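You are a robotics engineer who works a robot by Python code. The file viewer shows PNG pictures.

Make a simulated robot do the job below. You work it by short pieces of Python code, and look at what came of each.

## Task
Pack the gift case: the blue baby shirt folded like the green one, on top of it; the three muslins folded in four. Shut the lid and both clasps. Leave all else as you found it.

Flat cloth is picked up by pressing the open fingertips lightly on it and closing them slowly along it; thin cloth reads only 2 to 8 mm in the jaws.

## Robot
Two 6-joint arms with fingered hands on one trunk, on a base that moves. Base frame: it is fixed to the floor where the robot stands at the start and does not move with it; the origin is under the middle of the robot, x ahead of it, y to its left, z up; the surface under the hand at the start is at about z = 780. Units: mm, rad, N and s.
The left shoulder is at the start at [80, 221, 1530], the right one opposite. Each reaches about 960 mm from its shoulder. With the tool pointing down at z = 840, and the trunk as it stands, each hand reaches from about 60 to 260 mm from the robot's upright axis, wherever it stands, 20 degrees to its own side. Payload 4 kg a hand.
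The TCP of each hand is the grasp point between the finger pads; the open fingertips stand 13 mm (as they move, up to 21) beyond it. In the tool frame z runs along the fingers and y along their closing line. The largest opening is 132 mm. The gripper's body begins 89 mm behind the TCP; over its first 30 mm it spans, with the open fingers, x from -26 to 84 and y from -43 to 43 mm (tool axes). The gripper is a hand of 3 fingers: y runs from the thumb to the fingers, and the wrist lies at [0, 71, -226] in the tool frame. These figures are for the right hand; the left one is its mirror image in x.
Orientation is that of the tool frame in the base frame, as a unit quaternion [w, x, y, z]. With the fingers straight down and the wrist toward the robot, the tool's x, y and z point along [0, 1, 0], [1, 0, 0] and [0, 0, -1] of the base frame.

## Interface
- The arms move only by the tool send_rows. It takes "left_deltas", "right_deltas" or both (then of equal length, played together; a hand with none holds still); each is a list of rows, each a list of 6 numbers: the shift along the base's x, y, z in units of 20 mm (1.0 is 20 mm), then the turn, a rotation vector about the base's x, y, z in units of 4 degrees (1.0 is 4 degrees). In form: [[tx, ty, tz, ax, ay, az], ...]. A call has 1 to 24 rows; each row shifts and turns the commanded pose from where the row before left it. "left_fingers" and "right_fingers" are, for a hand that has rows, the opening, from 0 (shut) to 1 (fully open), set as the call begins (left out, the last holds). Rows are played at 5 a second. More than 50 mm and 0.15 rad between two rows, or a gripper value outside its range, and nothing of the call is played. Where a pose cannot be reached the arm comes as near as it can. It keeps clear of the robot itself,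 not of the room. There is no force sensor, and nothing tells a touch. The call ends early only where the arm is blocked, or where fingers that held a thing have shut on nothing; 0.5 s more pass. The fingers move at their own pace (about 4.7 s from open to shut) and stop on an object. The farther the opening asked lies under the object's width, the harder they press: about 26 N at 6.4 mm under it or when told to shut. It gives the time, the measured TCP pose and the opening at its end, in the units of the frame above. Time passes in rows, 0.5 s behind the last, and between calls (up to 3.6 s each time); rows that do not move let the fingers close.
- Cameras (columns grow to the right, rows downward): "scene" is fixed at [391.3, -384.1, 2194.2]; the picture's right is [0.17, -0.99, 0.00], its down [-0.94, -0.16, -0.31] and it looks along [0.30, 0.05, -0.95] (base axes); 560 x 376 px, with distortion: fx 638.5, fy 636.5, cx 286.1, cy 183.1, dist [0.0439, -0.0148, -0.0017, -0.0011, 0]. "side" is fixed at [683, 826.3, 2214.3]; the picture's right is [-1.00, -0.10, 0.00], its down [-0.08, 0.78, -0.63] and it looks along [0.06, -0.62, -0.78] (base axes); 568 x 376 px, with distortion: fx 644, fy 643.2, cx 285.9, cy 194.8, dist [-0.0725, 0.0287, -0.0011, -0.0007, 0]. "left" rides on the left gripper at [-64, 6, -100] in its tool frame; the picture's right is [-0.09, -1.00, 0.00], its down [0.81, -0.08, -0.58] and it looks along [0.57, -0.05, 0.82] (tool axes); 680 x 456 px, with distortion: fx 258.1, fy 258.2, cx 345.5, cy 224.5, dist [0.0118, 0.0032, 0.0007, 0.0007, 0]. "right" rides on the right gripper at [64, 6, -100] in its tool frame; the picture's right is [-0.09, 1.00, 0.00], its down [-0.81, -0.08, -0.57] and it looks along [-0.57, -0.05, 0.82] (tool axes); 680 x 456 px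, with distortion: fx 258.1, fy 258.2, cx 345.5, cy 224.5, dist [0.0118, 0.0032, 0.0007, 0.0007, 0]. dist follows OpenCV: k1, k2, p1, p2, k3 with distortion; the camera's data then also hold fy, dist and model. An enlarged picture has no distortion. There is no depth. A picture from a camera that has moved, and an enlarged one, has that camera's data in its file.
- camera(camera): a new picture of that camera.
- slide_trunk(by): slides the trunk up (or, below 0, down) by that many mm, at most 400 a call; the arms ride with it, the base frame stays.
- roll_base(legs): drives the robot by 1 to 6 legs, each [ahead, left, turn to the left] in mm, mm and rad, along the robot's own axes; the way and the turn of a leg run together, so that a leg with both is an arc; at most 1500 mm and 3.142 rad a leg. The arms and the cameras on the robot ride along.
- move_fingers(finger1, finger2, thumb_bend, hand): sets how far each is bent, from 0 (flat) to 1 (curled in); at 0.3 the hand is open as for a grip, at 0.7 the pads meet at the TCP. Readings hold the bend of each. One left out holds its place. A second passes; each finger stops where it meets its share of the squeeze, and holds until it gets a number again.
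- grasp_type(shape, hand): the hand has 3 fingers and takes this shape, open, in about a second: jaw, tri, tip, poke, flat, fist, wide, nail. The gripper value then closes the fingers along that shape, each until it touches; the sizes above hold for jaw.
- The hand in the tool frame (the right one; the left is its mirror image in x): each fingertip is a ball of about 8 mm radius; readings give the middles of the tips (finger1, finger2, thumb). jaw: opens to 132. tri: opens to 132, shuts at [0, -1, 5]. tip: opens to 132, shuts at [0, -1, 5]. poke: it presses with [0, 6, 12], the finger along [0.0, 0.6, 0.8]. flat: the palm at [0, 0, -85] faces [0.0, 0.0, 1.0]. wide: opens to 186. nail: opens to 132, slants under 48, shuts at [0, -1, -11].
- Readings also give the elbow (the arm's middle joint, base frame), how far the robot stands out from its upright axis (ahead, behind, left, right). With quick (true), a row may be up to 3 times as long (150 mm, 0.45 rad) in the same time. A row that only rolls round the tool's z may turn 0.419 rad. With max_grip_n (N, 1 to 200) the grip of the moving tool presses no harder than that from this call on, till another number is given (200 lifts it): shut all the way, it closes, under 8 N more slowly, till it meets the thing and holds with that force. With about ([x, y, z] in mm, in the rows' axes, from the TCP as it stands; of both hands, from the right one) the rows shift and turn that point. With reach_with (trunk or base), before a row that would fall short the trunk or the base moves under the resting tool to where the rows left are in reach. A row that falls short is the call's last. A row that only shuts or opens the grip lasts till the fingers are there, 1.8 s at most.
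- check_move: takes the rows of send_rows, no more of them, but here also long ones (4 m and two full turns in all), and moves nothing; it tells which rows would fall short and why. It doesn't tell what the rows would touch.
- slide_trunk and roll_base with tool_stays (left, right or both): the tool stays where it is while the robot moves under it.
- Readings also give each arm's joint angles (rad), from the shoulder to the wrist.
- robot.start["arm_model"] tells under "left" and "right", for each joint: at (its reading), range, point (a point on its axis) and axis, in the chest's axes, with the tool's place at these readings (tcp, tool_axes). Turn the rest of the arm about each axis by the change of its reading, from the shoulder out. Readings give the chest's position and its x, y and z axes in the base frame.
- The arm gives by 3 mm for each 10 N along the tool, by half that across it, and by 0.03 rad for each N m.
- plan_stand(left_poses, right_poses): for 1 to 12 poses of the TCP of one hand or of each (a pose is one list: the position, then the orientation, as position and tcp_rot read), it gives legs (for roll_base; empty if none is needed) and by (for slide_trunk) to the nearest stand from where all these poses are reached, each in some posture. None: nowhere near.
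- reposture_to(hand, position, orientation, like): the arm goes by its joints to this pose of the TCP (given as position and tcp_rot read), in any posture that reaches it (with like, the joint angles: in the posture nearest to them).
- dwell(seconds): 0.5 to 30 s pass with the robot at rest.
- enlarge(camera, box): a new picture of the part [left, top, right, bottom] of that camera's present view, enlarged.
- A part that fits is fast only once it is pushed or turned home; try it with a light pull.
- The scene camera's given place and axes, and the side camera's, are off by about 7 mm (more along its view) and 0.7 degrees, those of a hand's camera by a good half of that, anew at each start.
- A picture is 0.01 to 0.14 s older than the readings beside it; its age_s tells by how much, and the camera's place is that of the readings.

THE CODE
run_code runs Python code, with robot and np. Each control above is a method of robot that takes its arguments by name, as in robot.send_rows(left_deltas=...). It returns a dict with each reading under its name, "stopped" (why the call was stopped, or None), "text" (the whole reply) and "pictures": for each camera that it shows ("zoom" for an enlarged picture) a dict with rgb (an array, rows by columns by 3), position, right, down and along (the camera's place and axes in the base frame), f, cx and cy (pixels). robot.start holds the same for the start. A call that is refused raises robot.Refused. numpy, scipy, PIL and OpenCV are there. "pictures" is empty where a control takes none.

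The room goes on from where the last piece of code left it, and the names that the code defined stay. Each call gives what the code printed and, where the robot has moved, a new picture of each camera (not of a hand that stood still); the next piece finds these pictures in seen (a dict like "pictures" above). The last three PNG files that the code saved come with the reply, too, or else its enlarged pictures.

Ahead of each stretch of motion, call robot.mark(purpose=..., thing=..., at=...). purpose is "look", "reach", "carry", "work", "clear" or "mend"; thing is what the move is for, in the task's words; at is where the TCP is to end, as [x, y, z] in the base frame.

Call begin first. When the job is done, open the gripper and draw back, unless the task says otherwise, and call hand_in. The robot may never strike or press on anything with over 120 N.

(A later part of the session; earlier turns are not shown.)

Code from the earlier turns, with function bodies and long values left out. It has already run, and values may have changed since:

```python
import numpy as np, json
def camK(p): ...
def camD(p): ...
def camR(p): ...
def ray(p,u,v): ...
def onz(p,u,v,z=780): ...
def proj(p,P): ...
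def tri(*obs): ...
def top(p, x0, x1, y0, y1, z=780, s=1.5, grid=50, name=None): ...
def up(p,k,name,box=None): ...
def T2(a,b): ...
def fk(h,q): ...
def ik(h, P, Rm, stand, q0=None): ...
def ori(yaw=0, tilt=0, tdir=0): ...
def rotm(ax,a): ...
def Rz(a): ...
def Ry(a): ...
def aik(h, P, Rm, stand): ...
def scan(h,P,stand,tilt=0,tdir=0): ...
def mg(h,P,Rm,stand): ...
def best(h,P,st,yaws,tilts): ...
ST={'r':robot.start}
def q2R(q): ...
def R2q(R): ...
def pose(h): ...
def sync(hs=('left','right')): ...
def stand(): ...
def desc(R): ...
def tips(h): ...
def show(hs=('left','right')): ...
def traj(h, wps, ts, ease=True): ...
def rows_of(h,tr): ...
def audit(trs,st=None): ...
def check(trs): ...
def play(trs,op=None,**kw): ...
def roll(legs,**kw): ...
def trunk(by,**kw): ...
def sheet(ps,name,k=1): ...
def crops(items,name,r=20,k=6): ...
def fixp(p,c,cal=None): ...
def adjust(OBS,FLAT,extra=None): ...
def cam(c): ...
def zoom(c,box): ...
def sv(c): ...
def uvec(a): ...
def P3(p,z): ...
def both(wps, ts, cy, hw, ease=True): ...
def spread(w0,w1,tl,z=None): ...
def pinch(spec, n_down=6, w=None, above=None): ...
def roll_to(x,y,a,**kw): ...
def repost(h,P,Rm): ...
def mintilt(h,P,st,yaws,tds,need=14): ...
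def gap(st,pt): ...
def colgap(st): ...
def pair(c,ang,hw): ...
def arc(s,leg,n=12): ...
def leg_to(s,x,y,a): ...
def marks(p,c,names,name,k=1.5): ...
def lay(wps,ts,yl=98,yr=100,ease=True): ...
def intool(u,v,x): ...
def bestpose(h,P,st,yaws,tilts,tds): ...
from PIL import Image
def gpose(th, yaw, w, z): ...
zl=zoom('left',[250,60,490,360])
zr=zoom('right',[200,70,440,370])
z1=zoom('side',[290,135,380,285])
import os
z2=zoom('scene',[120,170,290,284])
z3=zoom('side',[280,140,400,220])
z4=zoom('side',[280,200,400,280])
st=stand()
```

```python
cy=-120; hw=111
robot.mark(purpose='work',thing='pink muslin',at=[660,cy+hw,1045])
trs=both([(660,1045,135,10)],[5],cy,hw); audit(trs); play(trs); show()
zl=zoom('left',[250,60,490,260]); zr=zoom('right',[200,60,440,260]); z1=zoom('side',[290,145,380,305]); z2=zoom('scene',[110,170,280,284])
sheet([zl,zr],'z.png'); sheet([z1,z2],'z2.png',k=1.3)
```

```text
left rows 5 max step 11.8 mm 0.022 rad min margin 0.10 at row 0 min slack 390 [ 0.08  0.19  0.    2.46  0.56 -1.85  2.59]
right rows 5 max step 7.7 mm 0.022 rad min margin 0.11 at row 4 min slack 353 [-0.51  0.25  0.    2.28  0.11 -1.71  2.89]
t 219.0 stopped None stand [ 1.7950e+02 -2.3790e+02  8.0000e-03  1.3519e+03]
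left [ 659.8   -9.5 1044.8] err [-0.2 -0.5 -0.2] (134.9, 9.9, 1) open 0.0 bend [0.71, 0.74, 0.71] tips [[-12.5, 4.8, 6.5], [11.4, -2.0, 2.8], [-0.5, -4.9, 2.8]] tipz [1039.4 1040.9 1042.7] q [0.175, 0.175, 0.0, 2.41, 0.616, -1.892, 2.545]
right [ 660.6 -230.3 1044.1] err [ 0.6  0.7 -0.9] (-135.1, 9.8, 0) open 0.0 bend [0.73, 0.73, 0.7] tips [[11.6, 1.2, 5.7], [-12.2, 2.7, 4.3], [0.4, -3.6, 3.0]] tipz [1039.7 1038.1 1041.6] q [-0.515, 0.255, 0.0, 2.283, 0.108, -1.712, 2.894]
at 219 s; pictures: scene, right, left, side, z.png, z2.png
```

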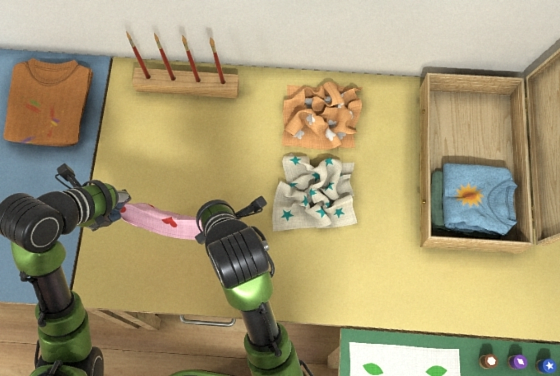

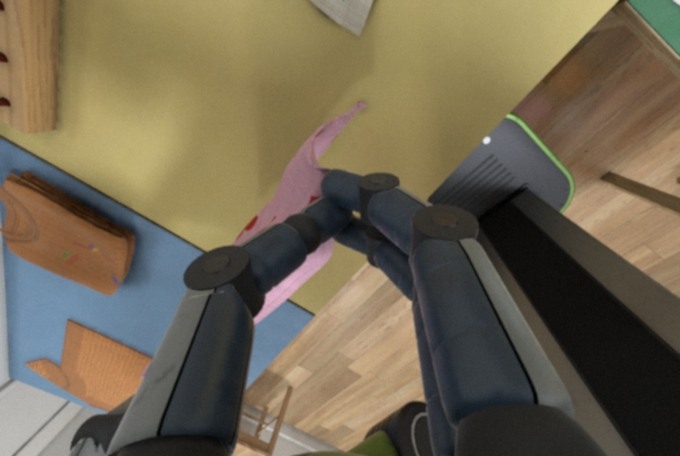

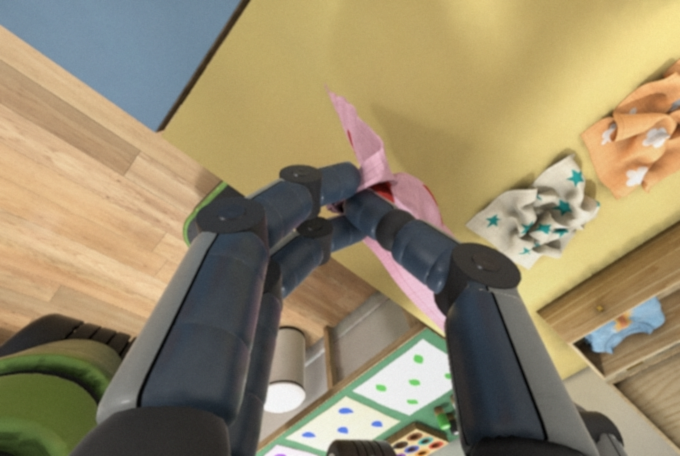

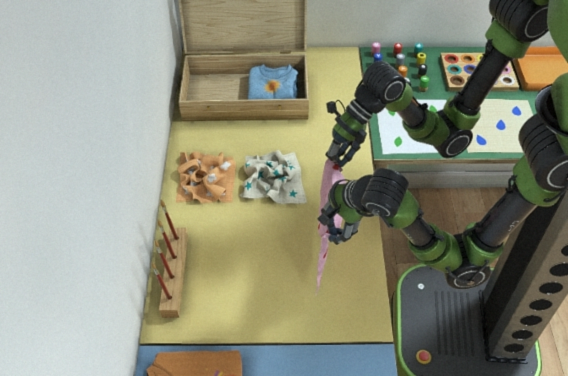

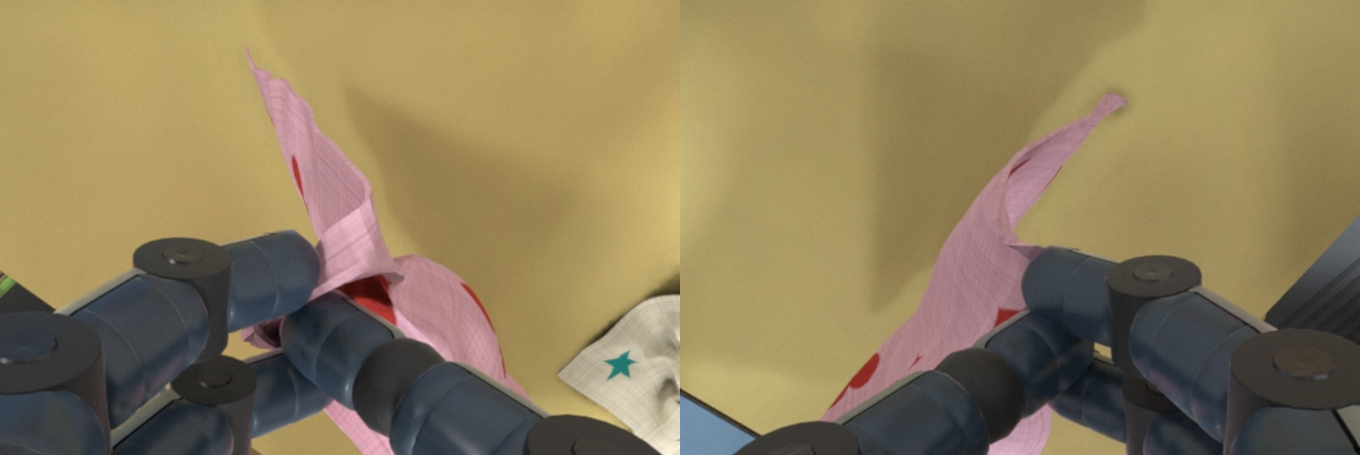

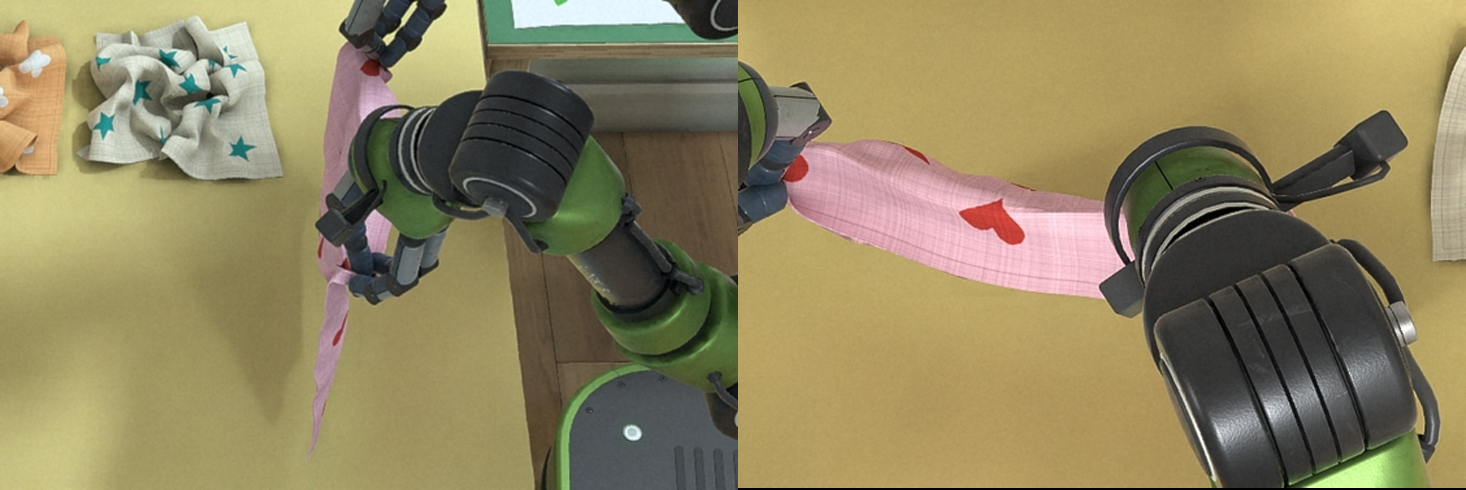

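```python
print(tri((zl,247,47),(z1,310/1.3,458/1.3)))
print(onz(zr,1126-680,100,782))
for z in (790,800,820,840): print(z,onz(zl,247,47,z).round(0),onz(z1,310/1.3,458/1.3,z).round(0))
z5=zoom('right',[335,85,385,125]); z6=zoom('left',[305,75,365,125]); sheet([z5,z6],'z.png')
```

```text
(array([696.1,  23.9, 821.2]), [3.7, 3.7])
[ 683.40562594 -249.5398479   782.        ]
790 [702.  22. 790.] [693.   6. 790.]
800 [701.  23. 800.] [693.  12. 800.]
820 [700.  24. 820.] [692.  24. 820.]
840 [699.  24. 840.] [692.  35. 840.]
at 220 s; pictures: z.png
```

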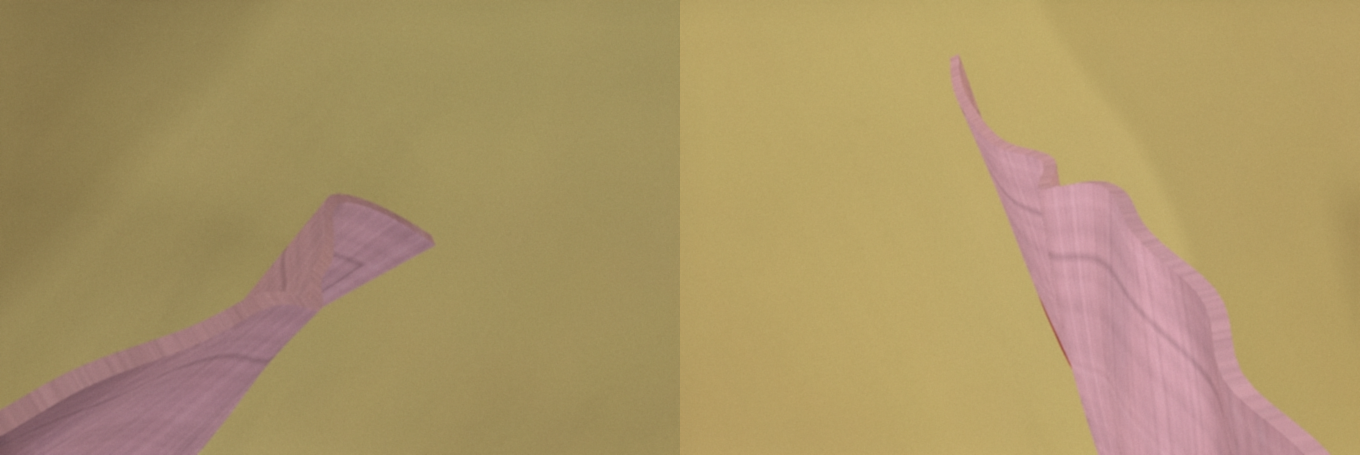

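```python
hw=112.5
robot.mark(purpose='work',thing='pink muslin',at=[830,cy+hw,895])
trs=both([(678,1008,135,8),(712,982,135,5),(758,962,135,2),(830,895,135,0)],[3,6,9,15],cy,hw); audit(trs); r=check(trs)
if 'every row is in reach' in r['text']:
    play(trs); show()
    z1=zoom('side',[220,170,380,310]); z2=zoom('scene',[100,130,290,270]); sheet([z1,z2],'z2.png',k=1.3)
```

```text
left rows 15 max step 18.6 mm 0.019 rad min margin 0.14 at row 0 min slack 148 [ 0.17  0.16  0.    2.38  0.61 -1.86  2.53]
right rows 15 max step 18.6 mm 0.019 rad min margin 0.11 at row 0 min slack 127 [-0.5   0.24  0.    2.27  0.11 -1.69  2.89]
every row is in reach
left fingertips at the last pose, as now bent (base frame): [[835.0, 4.0, 889.0], [823.0, -18.0, 892.0], [834.0, -12.0, 892.0]]
right fingertips at the last pose, as now bent (base frame): [[838.0, -242.0, 889.0], [821.0, -226.0, 890.0], [833.0, -230.0, 891.0]]
t 223.2 stopped None stand [ 1.7950e+02 -2.3790e+02  8.0000e-03  1.3519e+03]
left [830.7  -8.2 895. ] err [ 0.7 -0.7  0. ] (135.2, 0.3, -41) open 0.0 bend [0.71, 0.74, 0.71] tips [[-12.5, 4.8, 6.5], [11.4, -2.0, 2.8], [-0.5, -4.9, 2.8]] tipz [888.5 892.2 892.2] q [0.108, 0.428, 0.0, 1.538, 0.527, -1.487, 2.334]
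right [ 830.5 -232.   894.4] err [ 0.5  0.5 -0.6] (-135.0, 0.1, -23) open 0.0 bend [0.73, 0.73, 0.7] tips [[11.6, 1.2, 5.7], [-11.8, 1.4, 3.8], [0.4, -3.6, 3.0]] tipz [888.7 890.6 891.4] q [-0.325, 0.492, 0.0, 1.431, 0.298, -1.285, 2.695]
at 223 s; pictures: scene, right, left, side, z2.png
```

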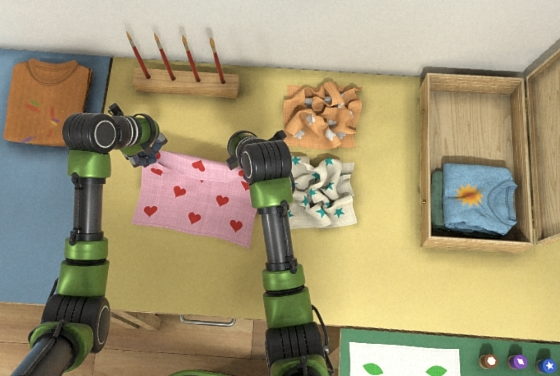

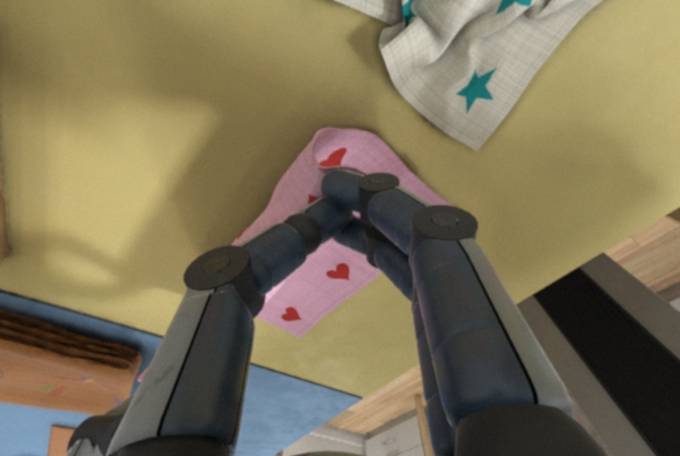

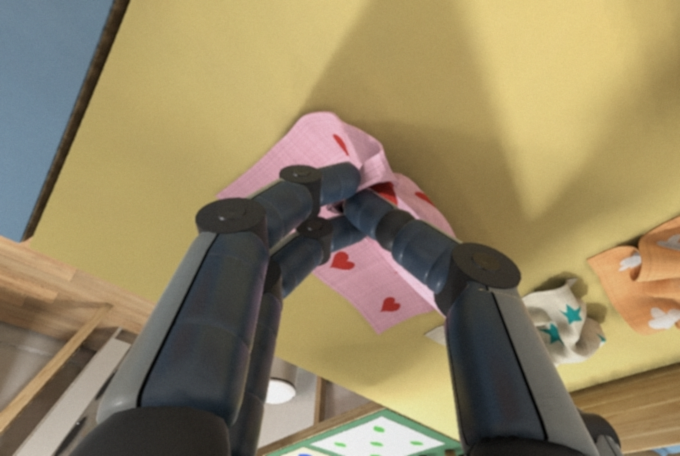

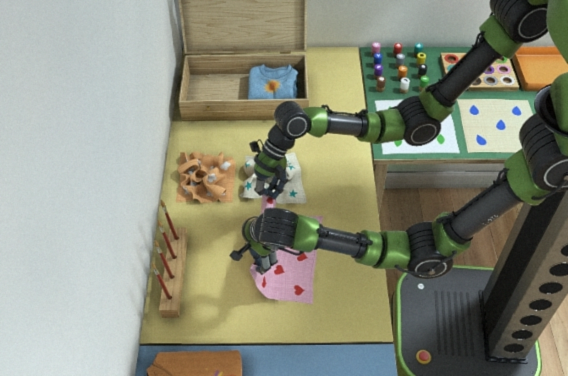

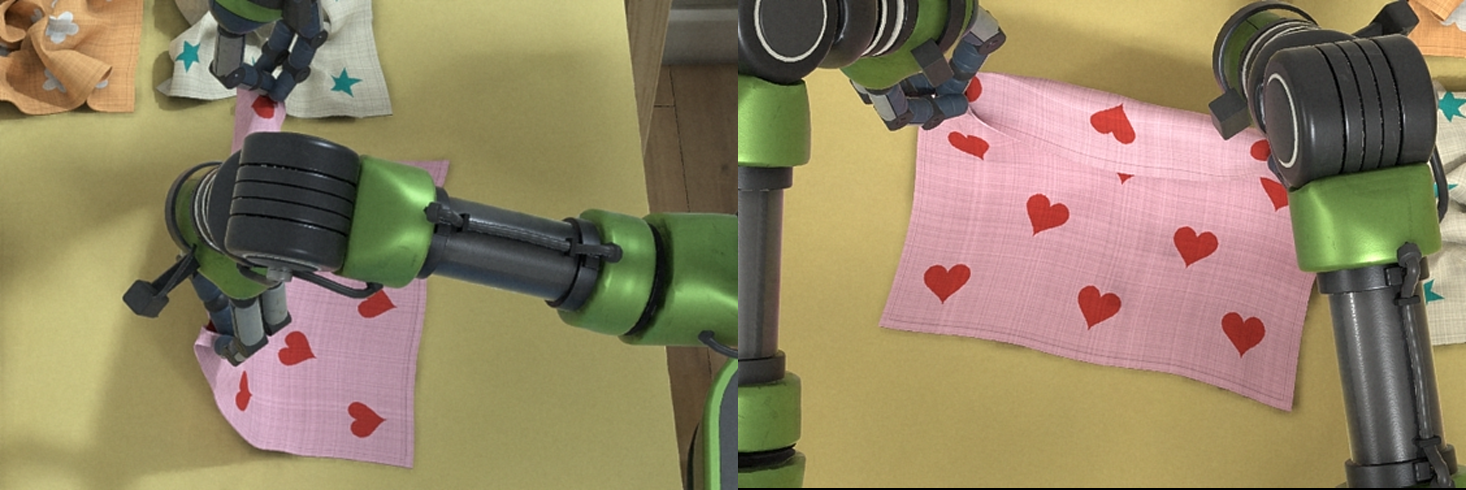

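```python
pl,pr,ps,pd=sv('left'),sv('right'),sv('scene'),sv('side')
A=onz(z2,(880-738)/1.3,325/1.3,781); B=onz(z2,(1292-738)/1.3,410/1.3,781); print(A,B,np.linalg.norm(A-B))
print(onz(z1,413/1.3,467/1.3,781),onz(z1,448/1.3,160/1.3,781))
print(onz(pr,305,336,781),onz(pl,379,333,781))
top(z2,650,900,-300,70,z=781,s=2.5,grid=20,name='t.png')
za=zoom('scene',[125,140,215,200]); zb=zoom('left',[290,130,440,250]); zc=zoom('right',[270,110,420,230]); sheet([za,zb,zc],'z.png')
```

```text
[700.8542938   24.13113165 781.        ] [ 690.51652599 -253.0576743   781.        ] 277.38151270152593
[698.56300949  27.24306866 781.        ] [ 689.84687792 -251.31037493  781.        ]
[696.70047167  17.33013526 781.        ] [ 689.74163203 -252.94453948  781.        ]
at 224 s; pictures: t.png, z.png
```

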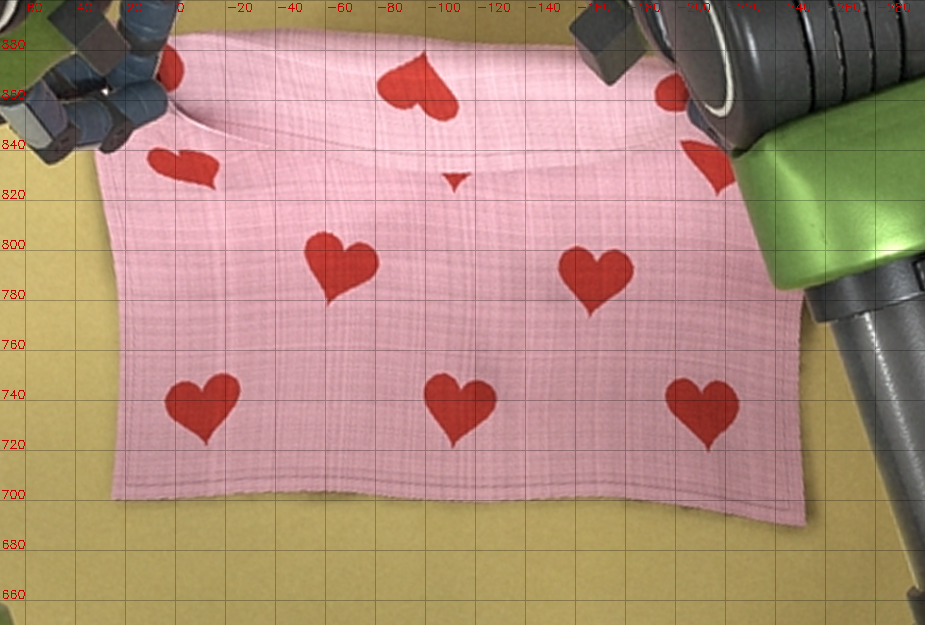

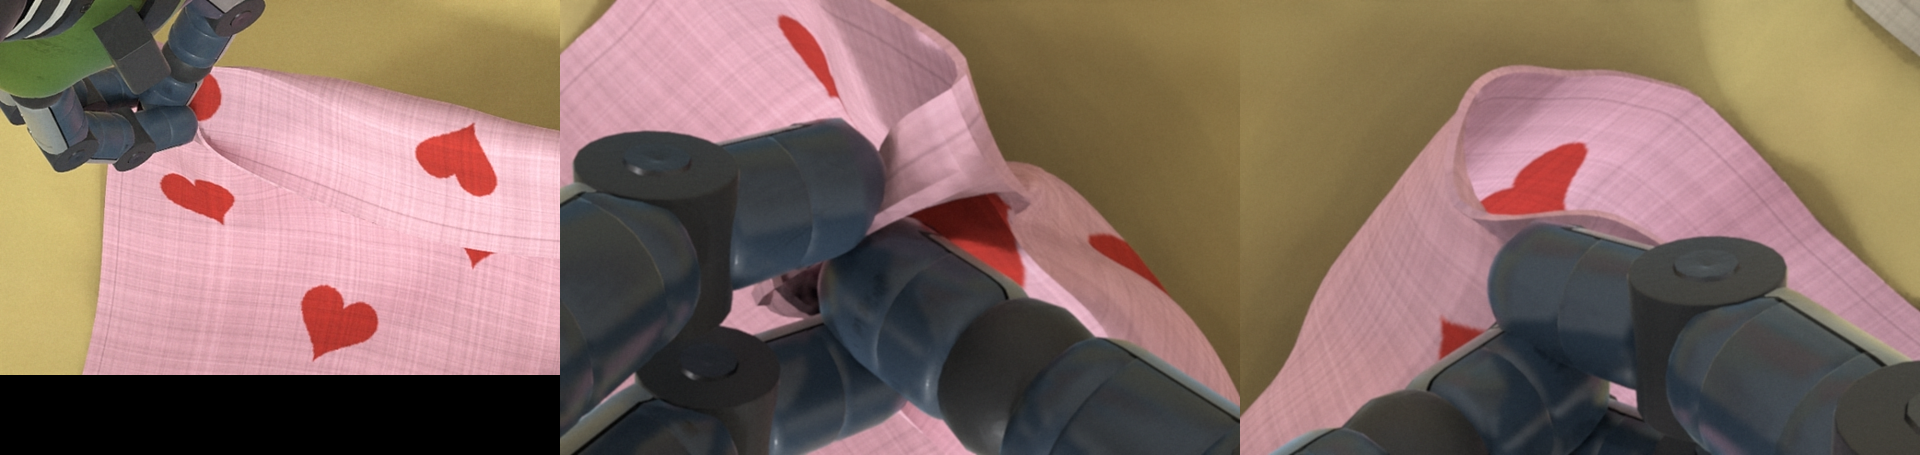

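```python
cy=-117.5; hw=113.5
robot.mark(purpose='work',thing='pink muslin',at=[726,cy+hw,808])
trs=both([(792,880,135,0),(752,842,135,0),(727,808,135,0)],[3,7,11],cy,hw); audit(trs); r=check(trs)
if 'every row is in reach' in r['text']:
    play(trs); show()
    z1=zoom('side',[230,180,380,320]); z2=zoom('scene',[110,140,280,270]); sheet([z1,z2],'z2.png',k=1.3)
    top(z2,650,900,-300,70,z=783,s=2.5,grid=20,name='t.png')
```

```text
left rows 11 max step 15.9 mm 0.000 rad min margin 0.51 at row 2 min slack 154 [ 0.12  0.33  0.    1.63  0.54 -1.5   2.32]
right rows 11 max step 15.9 mm 0.000 rad min margin 0.27 at row 8 min slack 133 [-0.39  0.22  0.    1.61  0.27 -1.18  2.73]
every row is in reach
left fingertips at the last pose, as now bent (base frame): [[732.0, 7.0, 802.0], [720.0, -15.0, 805.0], [731.0, -8.0, 805.0]]
right fingertips at the last pose, as now bent (base frame): [[735.0, -240.0, 802.0], [718.0, -223.0, 803.0], [730.0, -229.0, 804.0]]
t 226.3 stopped None stand [ 1.7950e+02 -2.3790e+02  8.0000e-03  1.3519e+03]
left [727.4  -4.6 807.9] err [ 0.4 -0.6 -0.1] (135.2, 0.3, -41) open 0.0 bend [0.71, 0.74, 0.71] tips [[-12.5, 4.8, 6.5], [11.4, -2.0, 2.8], [-0.5, -4.9, 2.8]] tipz [801.4 805.1 805.1] q [0.143, 0.112, 0.0, 1.719, 0.553, -1.389, 2.234]
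right [ 727.8 -230.3  807.7] err [ 0.8  0.7 -0.3] (-135.0, 0.1, -23) open 0.0 bend [0.73, 0.73, 0.7] tips [[11.6, 1.2, 5.7], [-11.8, 1.4, 3.8], [0.4, -3.6, 3.0]] tipz [802.  803.9 804.7] q [-0.401, 0.192, 0.0, 1.614, 0.262, -1.152, 2.735]
at 226 s; pictures: scene, right, left, side, z2.png, t.png
```

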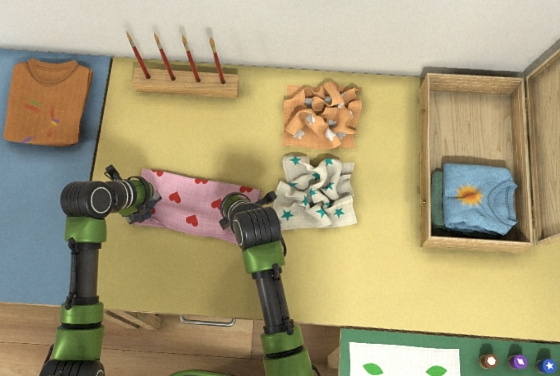

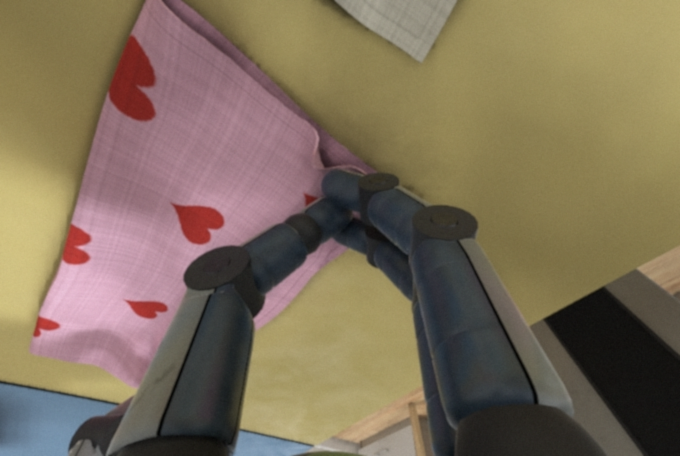

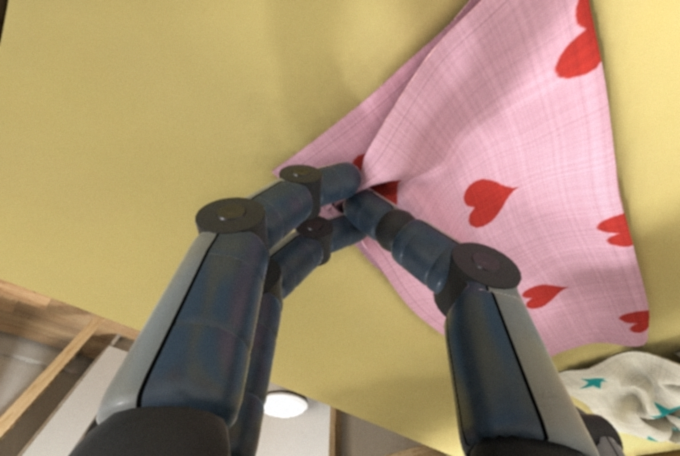

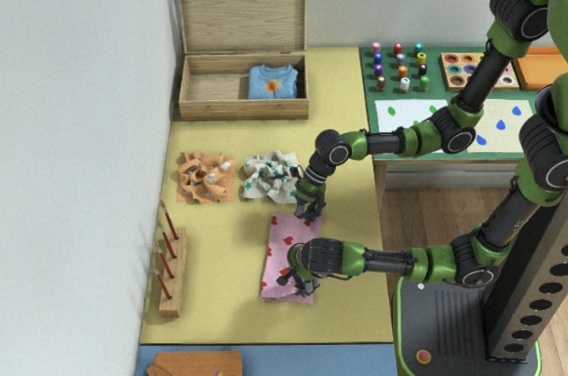

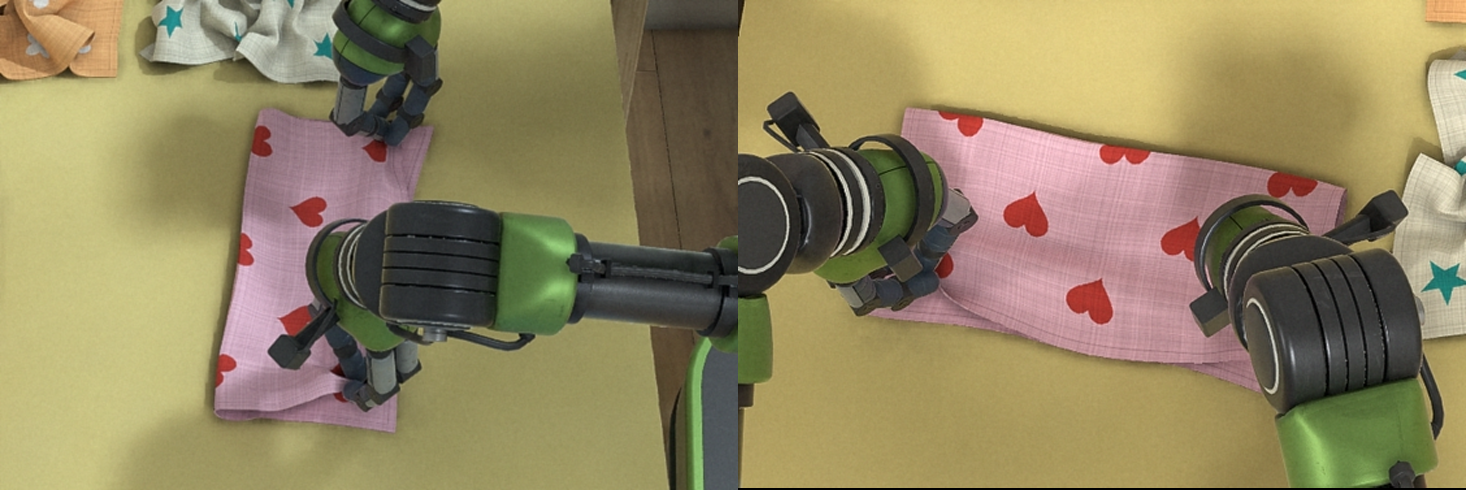

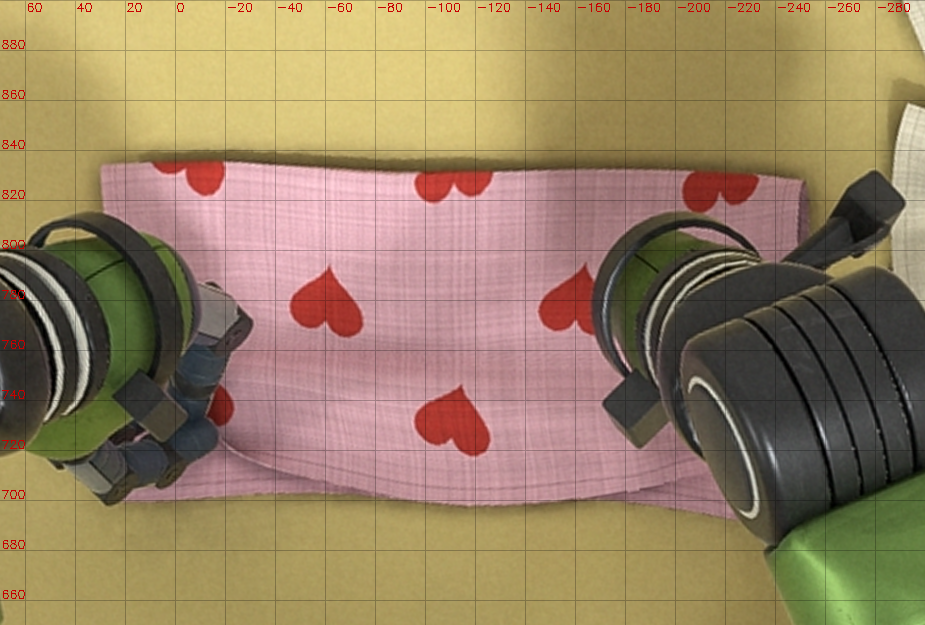

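```python
robot.mark(purpose='work',thing='pink muslin',at=[723,cy+115.5,800])
trs=both([(723,800,135,0)],[2],cy,115.5); play(trs)
robot.mark(purpose='clear',thing='pink muslin',at=[712,cy+127,850])
trs=both([(712,800,135,0),(712,806,135,0),(712,850,135,0)],[6,7,10],cy,127,ease=False); play(trs,op={'left':34,'right':34}); show()
z1=zoom('side',[230,180,380,320]); z2=zoom('scene',[110,140,280,270]); sheet([z1,z2],'z2.png',k=1.3)
```

```text
t 229.9 stopped None stand [ 1.7950e+02 -2.3790e+02  8.0000e-03  1.3519e+03]
left [712.3   8.4 850. ] err [ 0.3 -1.1  0. ] (135.2, 0.2, -22) open 35.5 bend [0.6, 0.6, 0.59] tips [[-11.5, 25.1, 5.0], [11.7, 24.7, 5.1], [-0.2, -26.1, 3.9]] tipz [844.9 844.8 846.2] q [0.18, 0.101, 0.0, 1.857, 0.56, -1.515, 2.272]
right [ 712.5 -244.1  849.4] err [ 0.5  0.4 -0.6] (-135.0, 0.2, -23) open 33.9 bend [0.6, 0.6, 0.6] tips [[12.2, 24.8, 5.6], [-11.9, 24.8, 4.2], [0.0, -26.6, 4.8]] tipz [843.8 845.1 844.6] q [-0.386, 0.162, 0.0, 1.777, 0.26, -1.285, 2.756]
at 230 s; pictures: scene, right, left, side, z2.png
```

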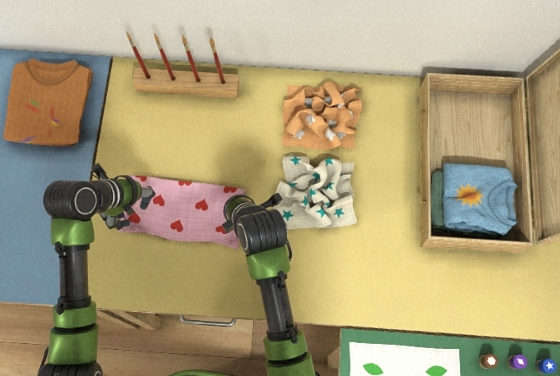

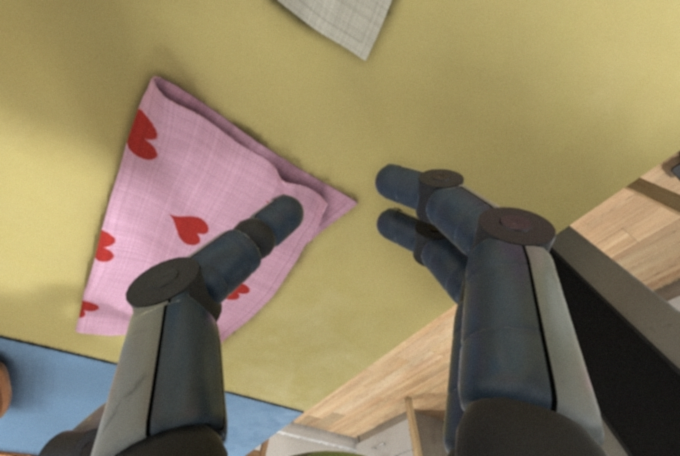

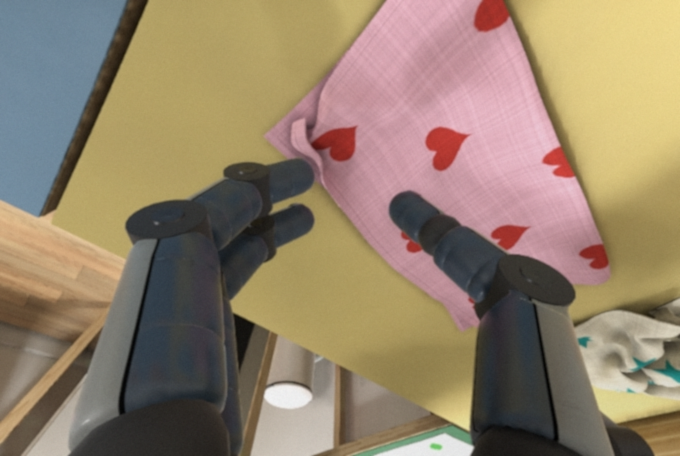

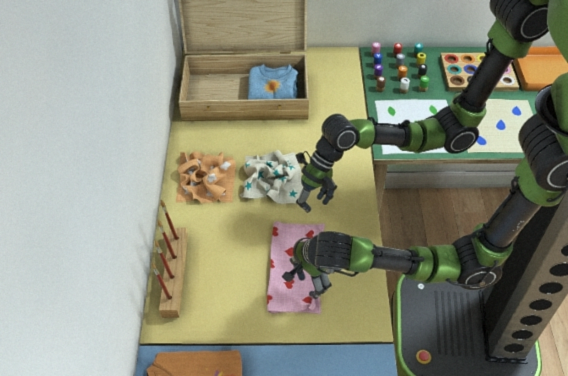

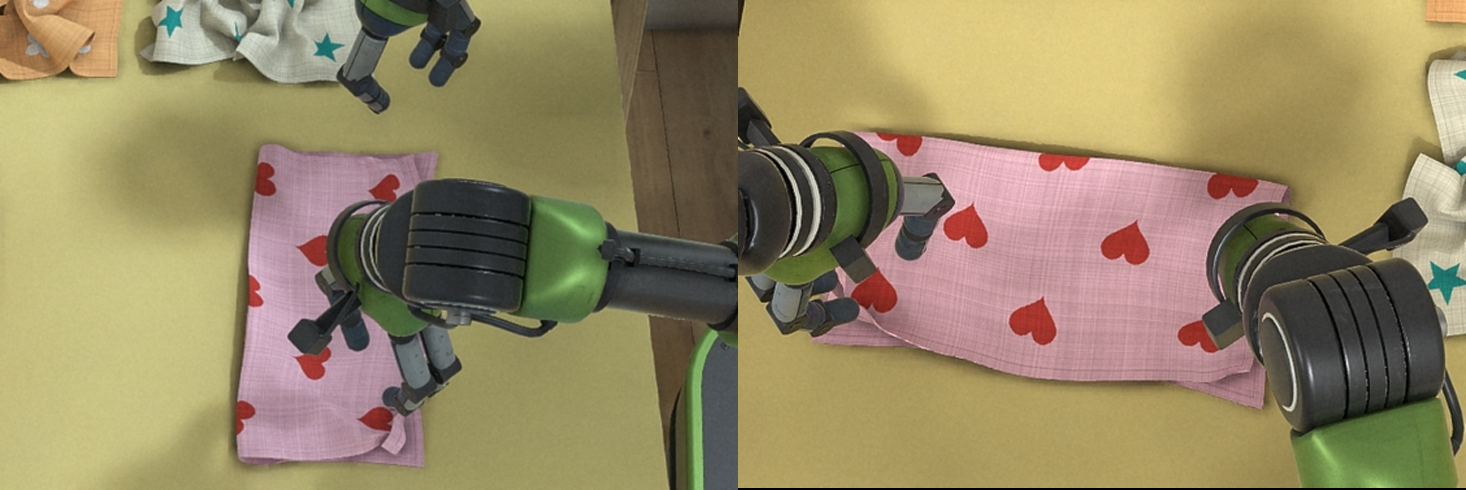

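```python
pl,pr,ps,pd=sv('left'),sv('right'),sv('scene'),sv('side')
a=top(z2,640,880,-260,110,z=783,s=2.2,grid=20); b=top(z1,640,880,-260,110,z=783,s=2.2,grid=20)
Image.fromarray(np.concatenate([a,b],1)).save('t.png')
zb=zoom('left',[240,80,390,200]); zc=zoom('right',[240,140,390,260]); zd=zoom('side',[290,280,340,320]); sheet([zb,zc,zd],'z.png')
a=top(pl,650,850,-40,90,z=783,s=3,grid=20); b=top(pr,650,850,-260,-130,z=783,s=3,grid=20)
Image.fromarray(np.concatenate([a,b],1)).save('t2.png')
```

```text
at 230 s; pictures: t.png, z.png, t2.png
```

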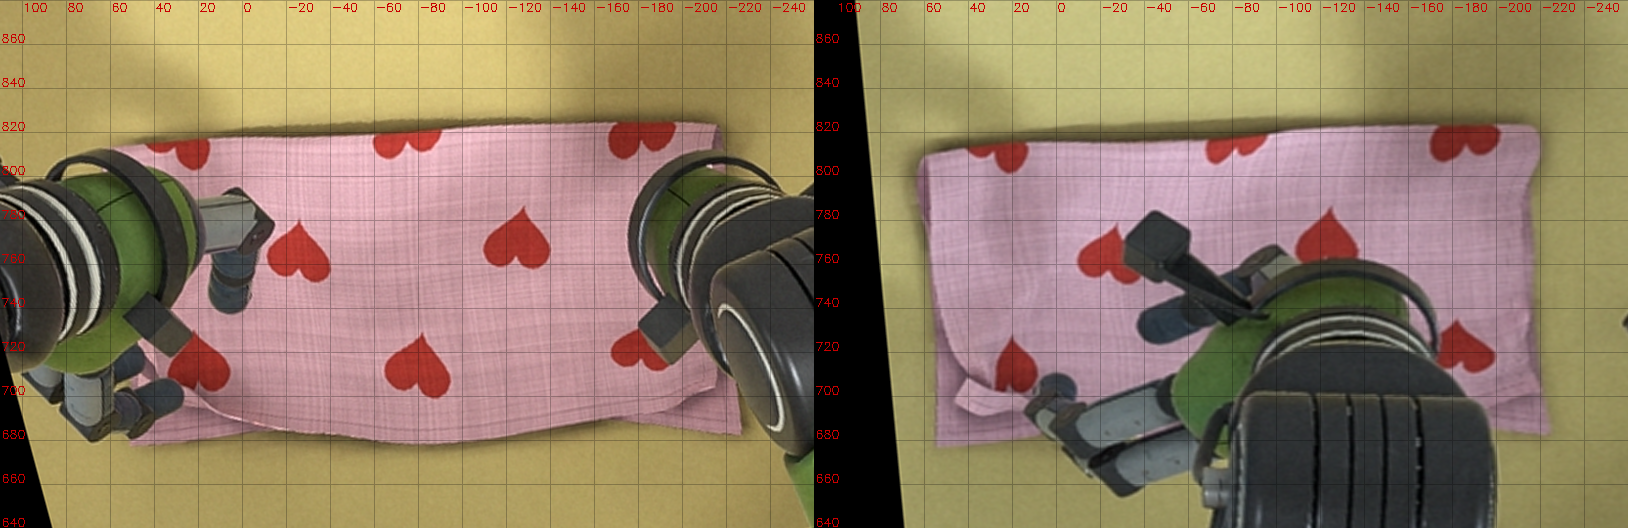

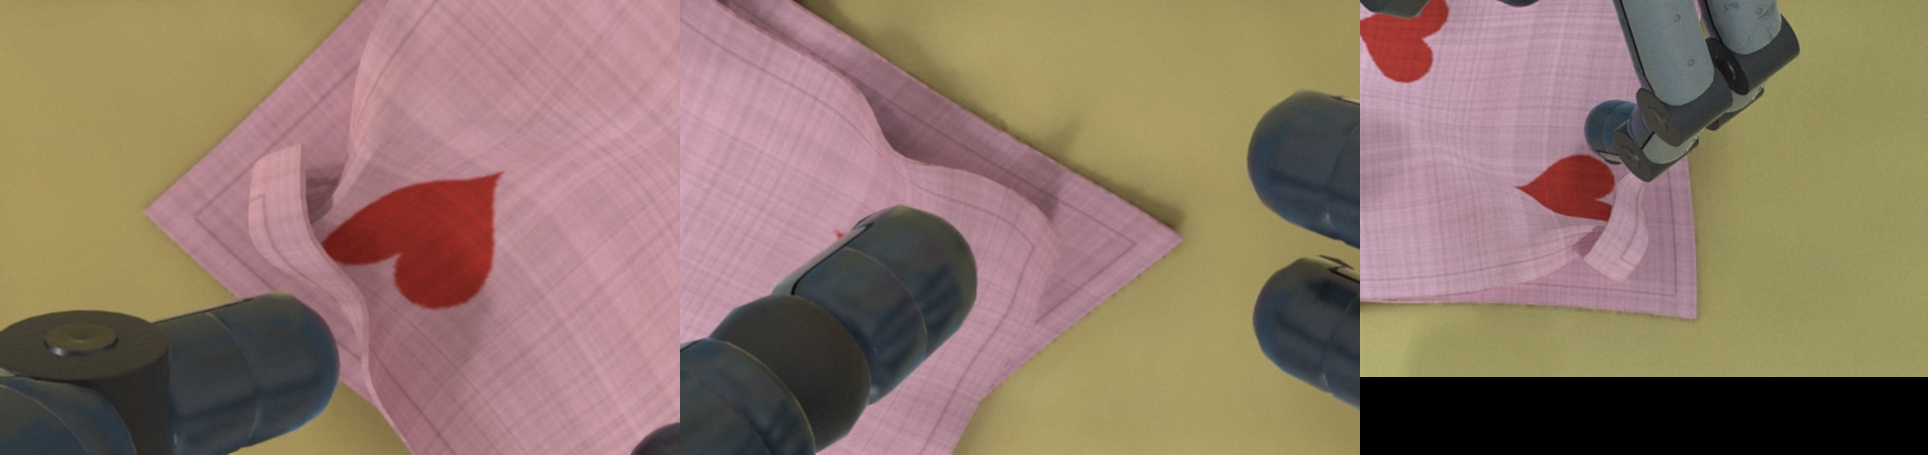

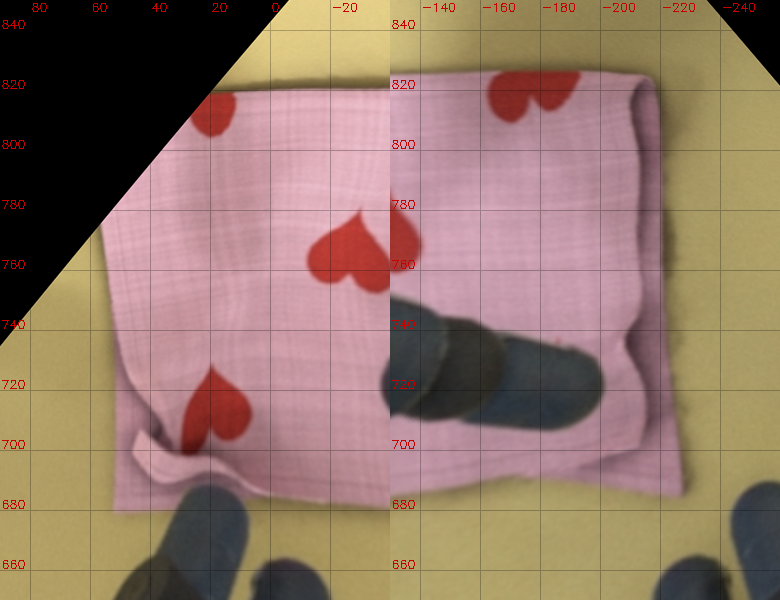

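```python
robot.mark(purpose='work',thing='pink muslin',at=[718,14,794.5])
R=ori(135,6,135)
trs={'left':traj('left',[((719,13,812),R),((718,14,794.6),R)],[5,8])}; audit(trs); play(trs,op={'left':3}); show(['left'])
r=robot.move_fingers(finger1=0.48,finger2=0.48,hand='left'); ST['r']=r; show(['left'])
zb=zoom('left',[220,100,420,260]); zd=zoom('side',[280,270,345,320]); sheet([zb,zd],'z.png')
```

```text
left rows 8 max step 9.7 mm 0.024 rad min margin 0.50 at row 0 min slack 181 [ 0.17  0.11  0.    1.82  0.55 -1.51  2.26]
t 232.2 stopped None stand [ 1.795e+02 -2.379e+02  8.000e-03  1.352e+03]
left [718.3  13.6 795.4] err [ 0.3 -0.4  0.8] (134.9, 6.2, 135) open 3.8 bend [0.7, 0.7, 0.73] tips [[-12.8, 7.9, 3.8], [12.1, 8.2, 3.9], [-0.4, -8.2, 3.3]] tipz [792.5 792.4 791.2] q [0.141, 0.134, 0.0, 1.672, 0.468, -1.44, 2.234]
t 233.5 stopped None stand [ 1.7950e+02 -2.3790e+02  8.0000e-03  1.3519e+03]
left [718.2  13.5 794.5] err [ 0.2 -0.5 -0.1] (134.9, 6.2, 135) open 33.9 bend [0.48, 0.48, 0.74] tips [[-12.3, 43.9, 4.9], [11.9, 44.3, 5.1], [0.7, -3.4, 1.8]] tipz [794.4 794.2 792.3] q [0.141, 0.134, 0.0, 1.67, 0.468, -1.44, 2.234]
at 234 s; pictures: scene, left, side, z.png
```

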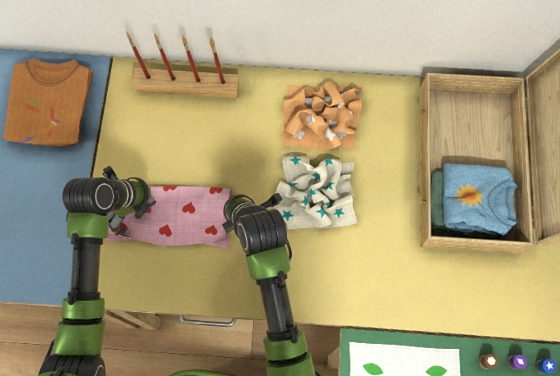

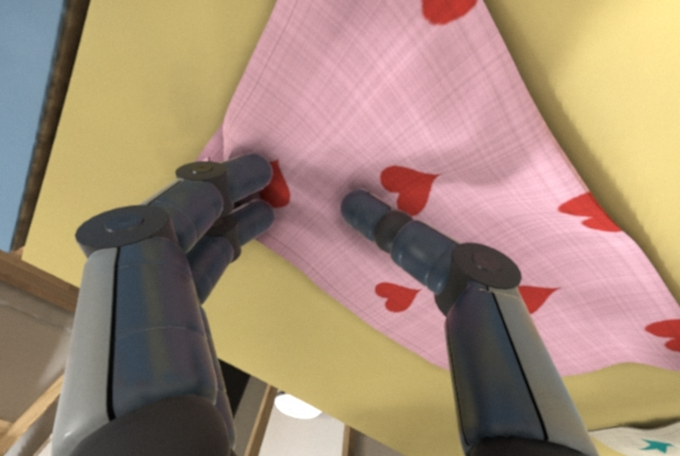

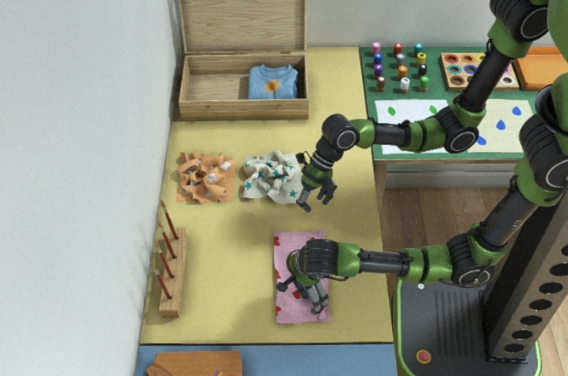

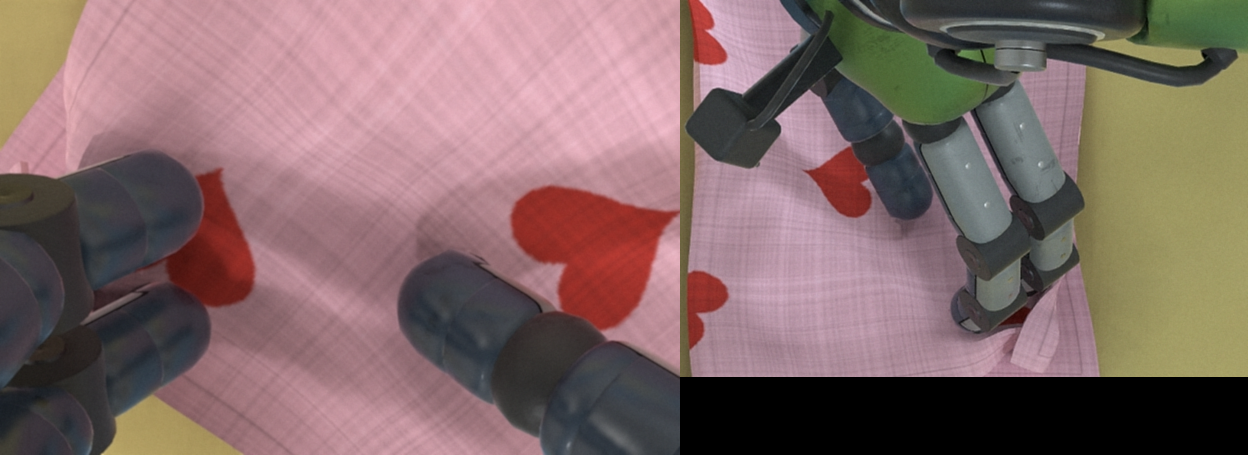

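```python
trs={'left':traj('left',[((718,14,790.8),None)],[1])}; play(trs); show(['left'])
r=robot.move_fingers(finger1=0.32,finger2=0.32,hand='left'); ST['r']=r; show(['left'])
zb=zoom('left',[160,100,420,280]); zd=zoom('side',[285,280,355,335]); sheet([zb,zd],'z.png')
```

```text
t 234.1 stopped None stand [ 1.795e+02 -2.379e+02  8.000e-03  1.352e+03]
left [718.7  13.3 792.9] err [ 0.7 -0.7  2.1] (134.9, 6.1, 135) open 33.3 bend [0.48, 0.48, 0.75] tips [[-12.3, 43.9, 4.9], [11.9, 44.3, 5.1], [-1.0, -3.4, 1.3]] tipz [792.7 792.5 791.2] q [0.141, 0.134, 0.0, 1.665, 0.468, -1.433, 2.231]
t 235.4 stopped None stand [ 1.7950e+02 -2.3790e+02  8.0000e-03  1.3519e+03]
left [718.5  13.4 792.3] err [ 0.5 -0.6  1.5] (134.9, 6.2, 134) open 57.0 bend [0.33, 0.32, 0.75] tips [[-11.8, 68.8, 5.9], [12.2, 69.9, 5.4], [0.5, -2.7, -0.3]] tipz [793.8 794.4 792.3] q [0.14, 0.133, 0.0, 1.665, 0.466, -1.431, 2.231]
at 235 s; pictures: scene, left, side, z.png
```

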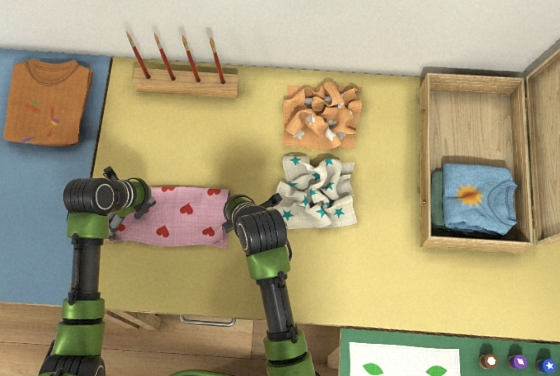

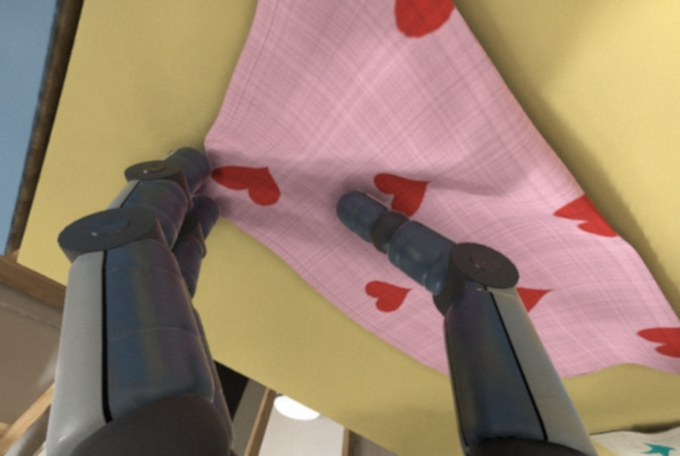

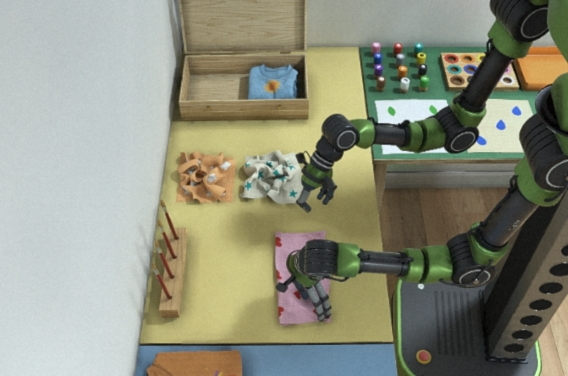

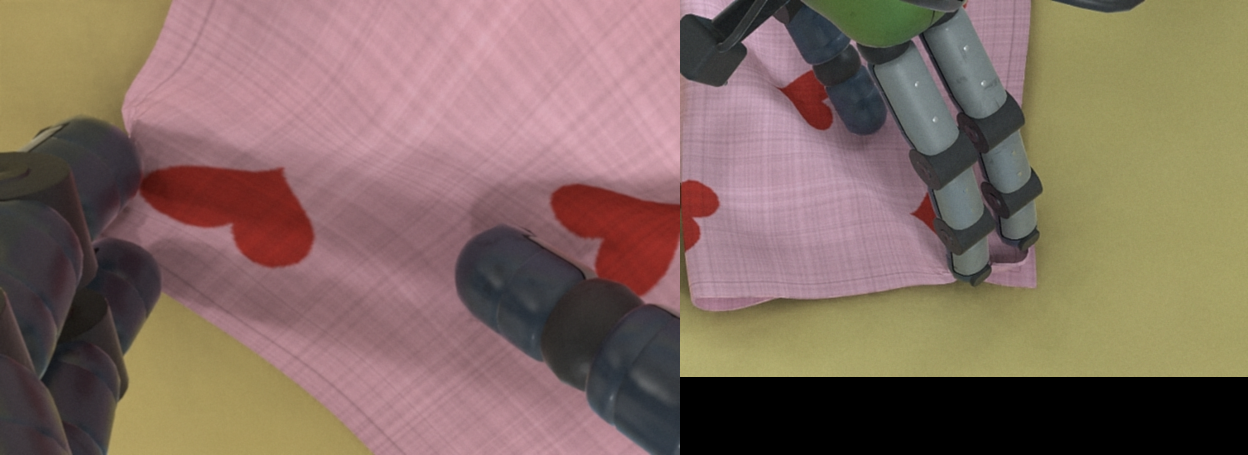

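```python
pr=cam('right'); z1=zoom('side',[240,200,370,340]); z2=zoom('scene',[90,150,260,270])
a=top(pr,630,850,-240,-100,z=783,s=2.5,grid=20); b=top(z1,630,850,-240,110,z=783,s=2.5,grid=20)
Image.fromarray(np.concatenate([a,b],1)).save('t.png')
```

```text
at 235 s; pictures: t.png
```

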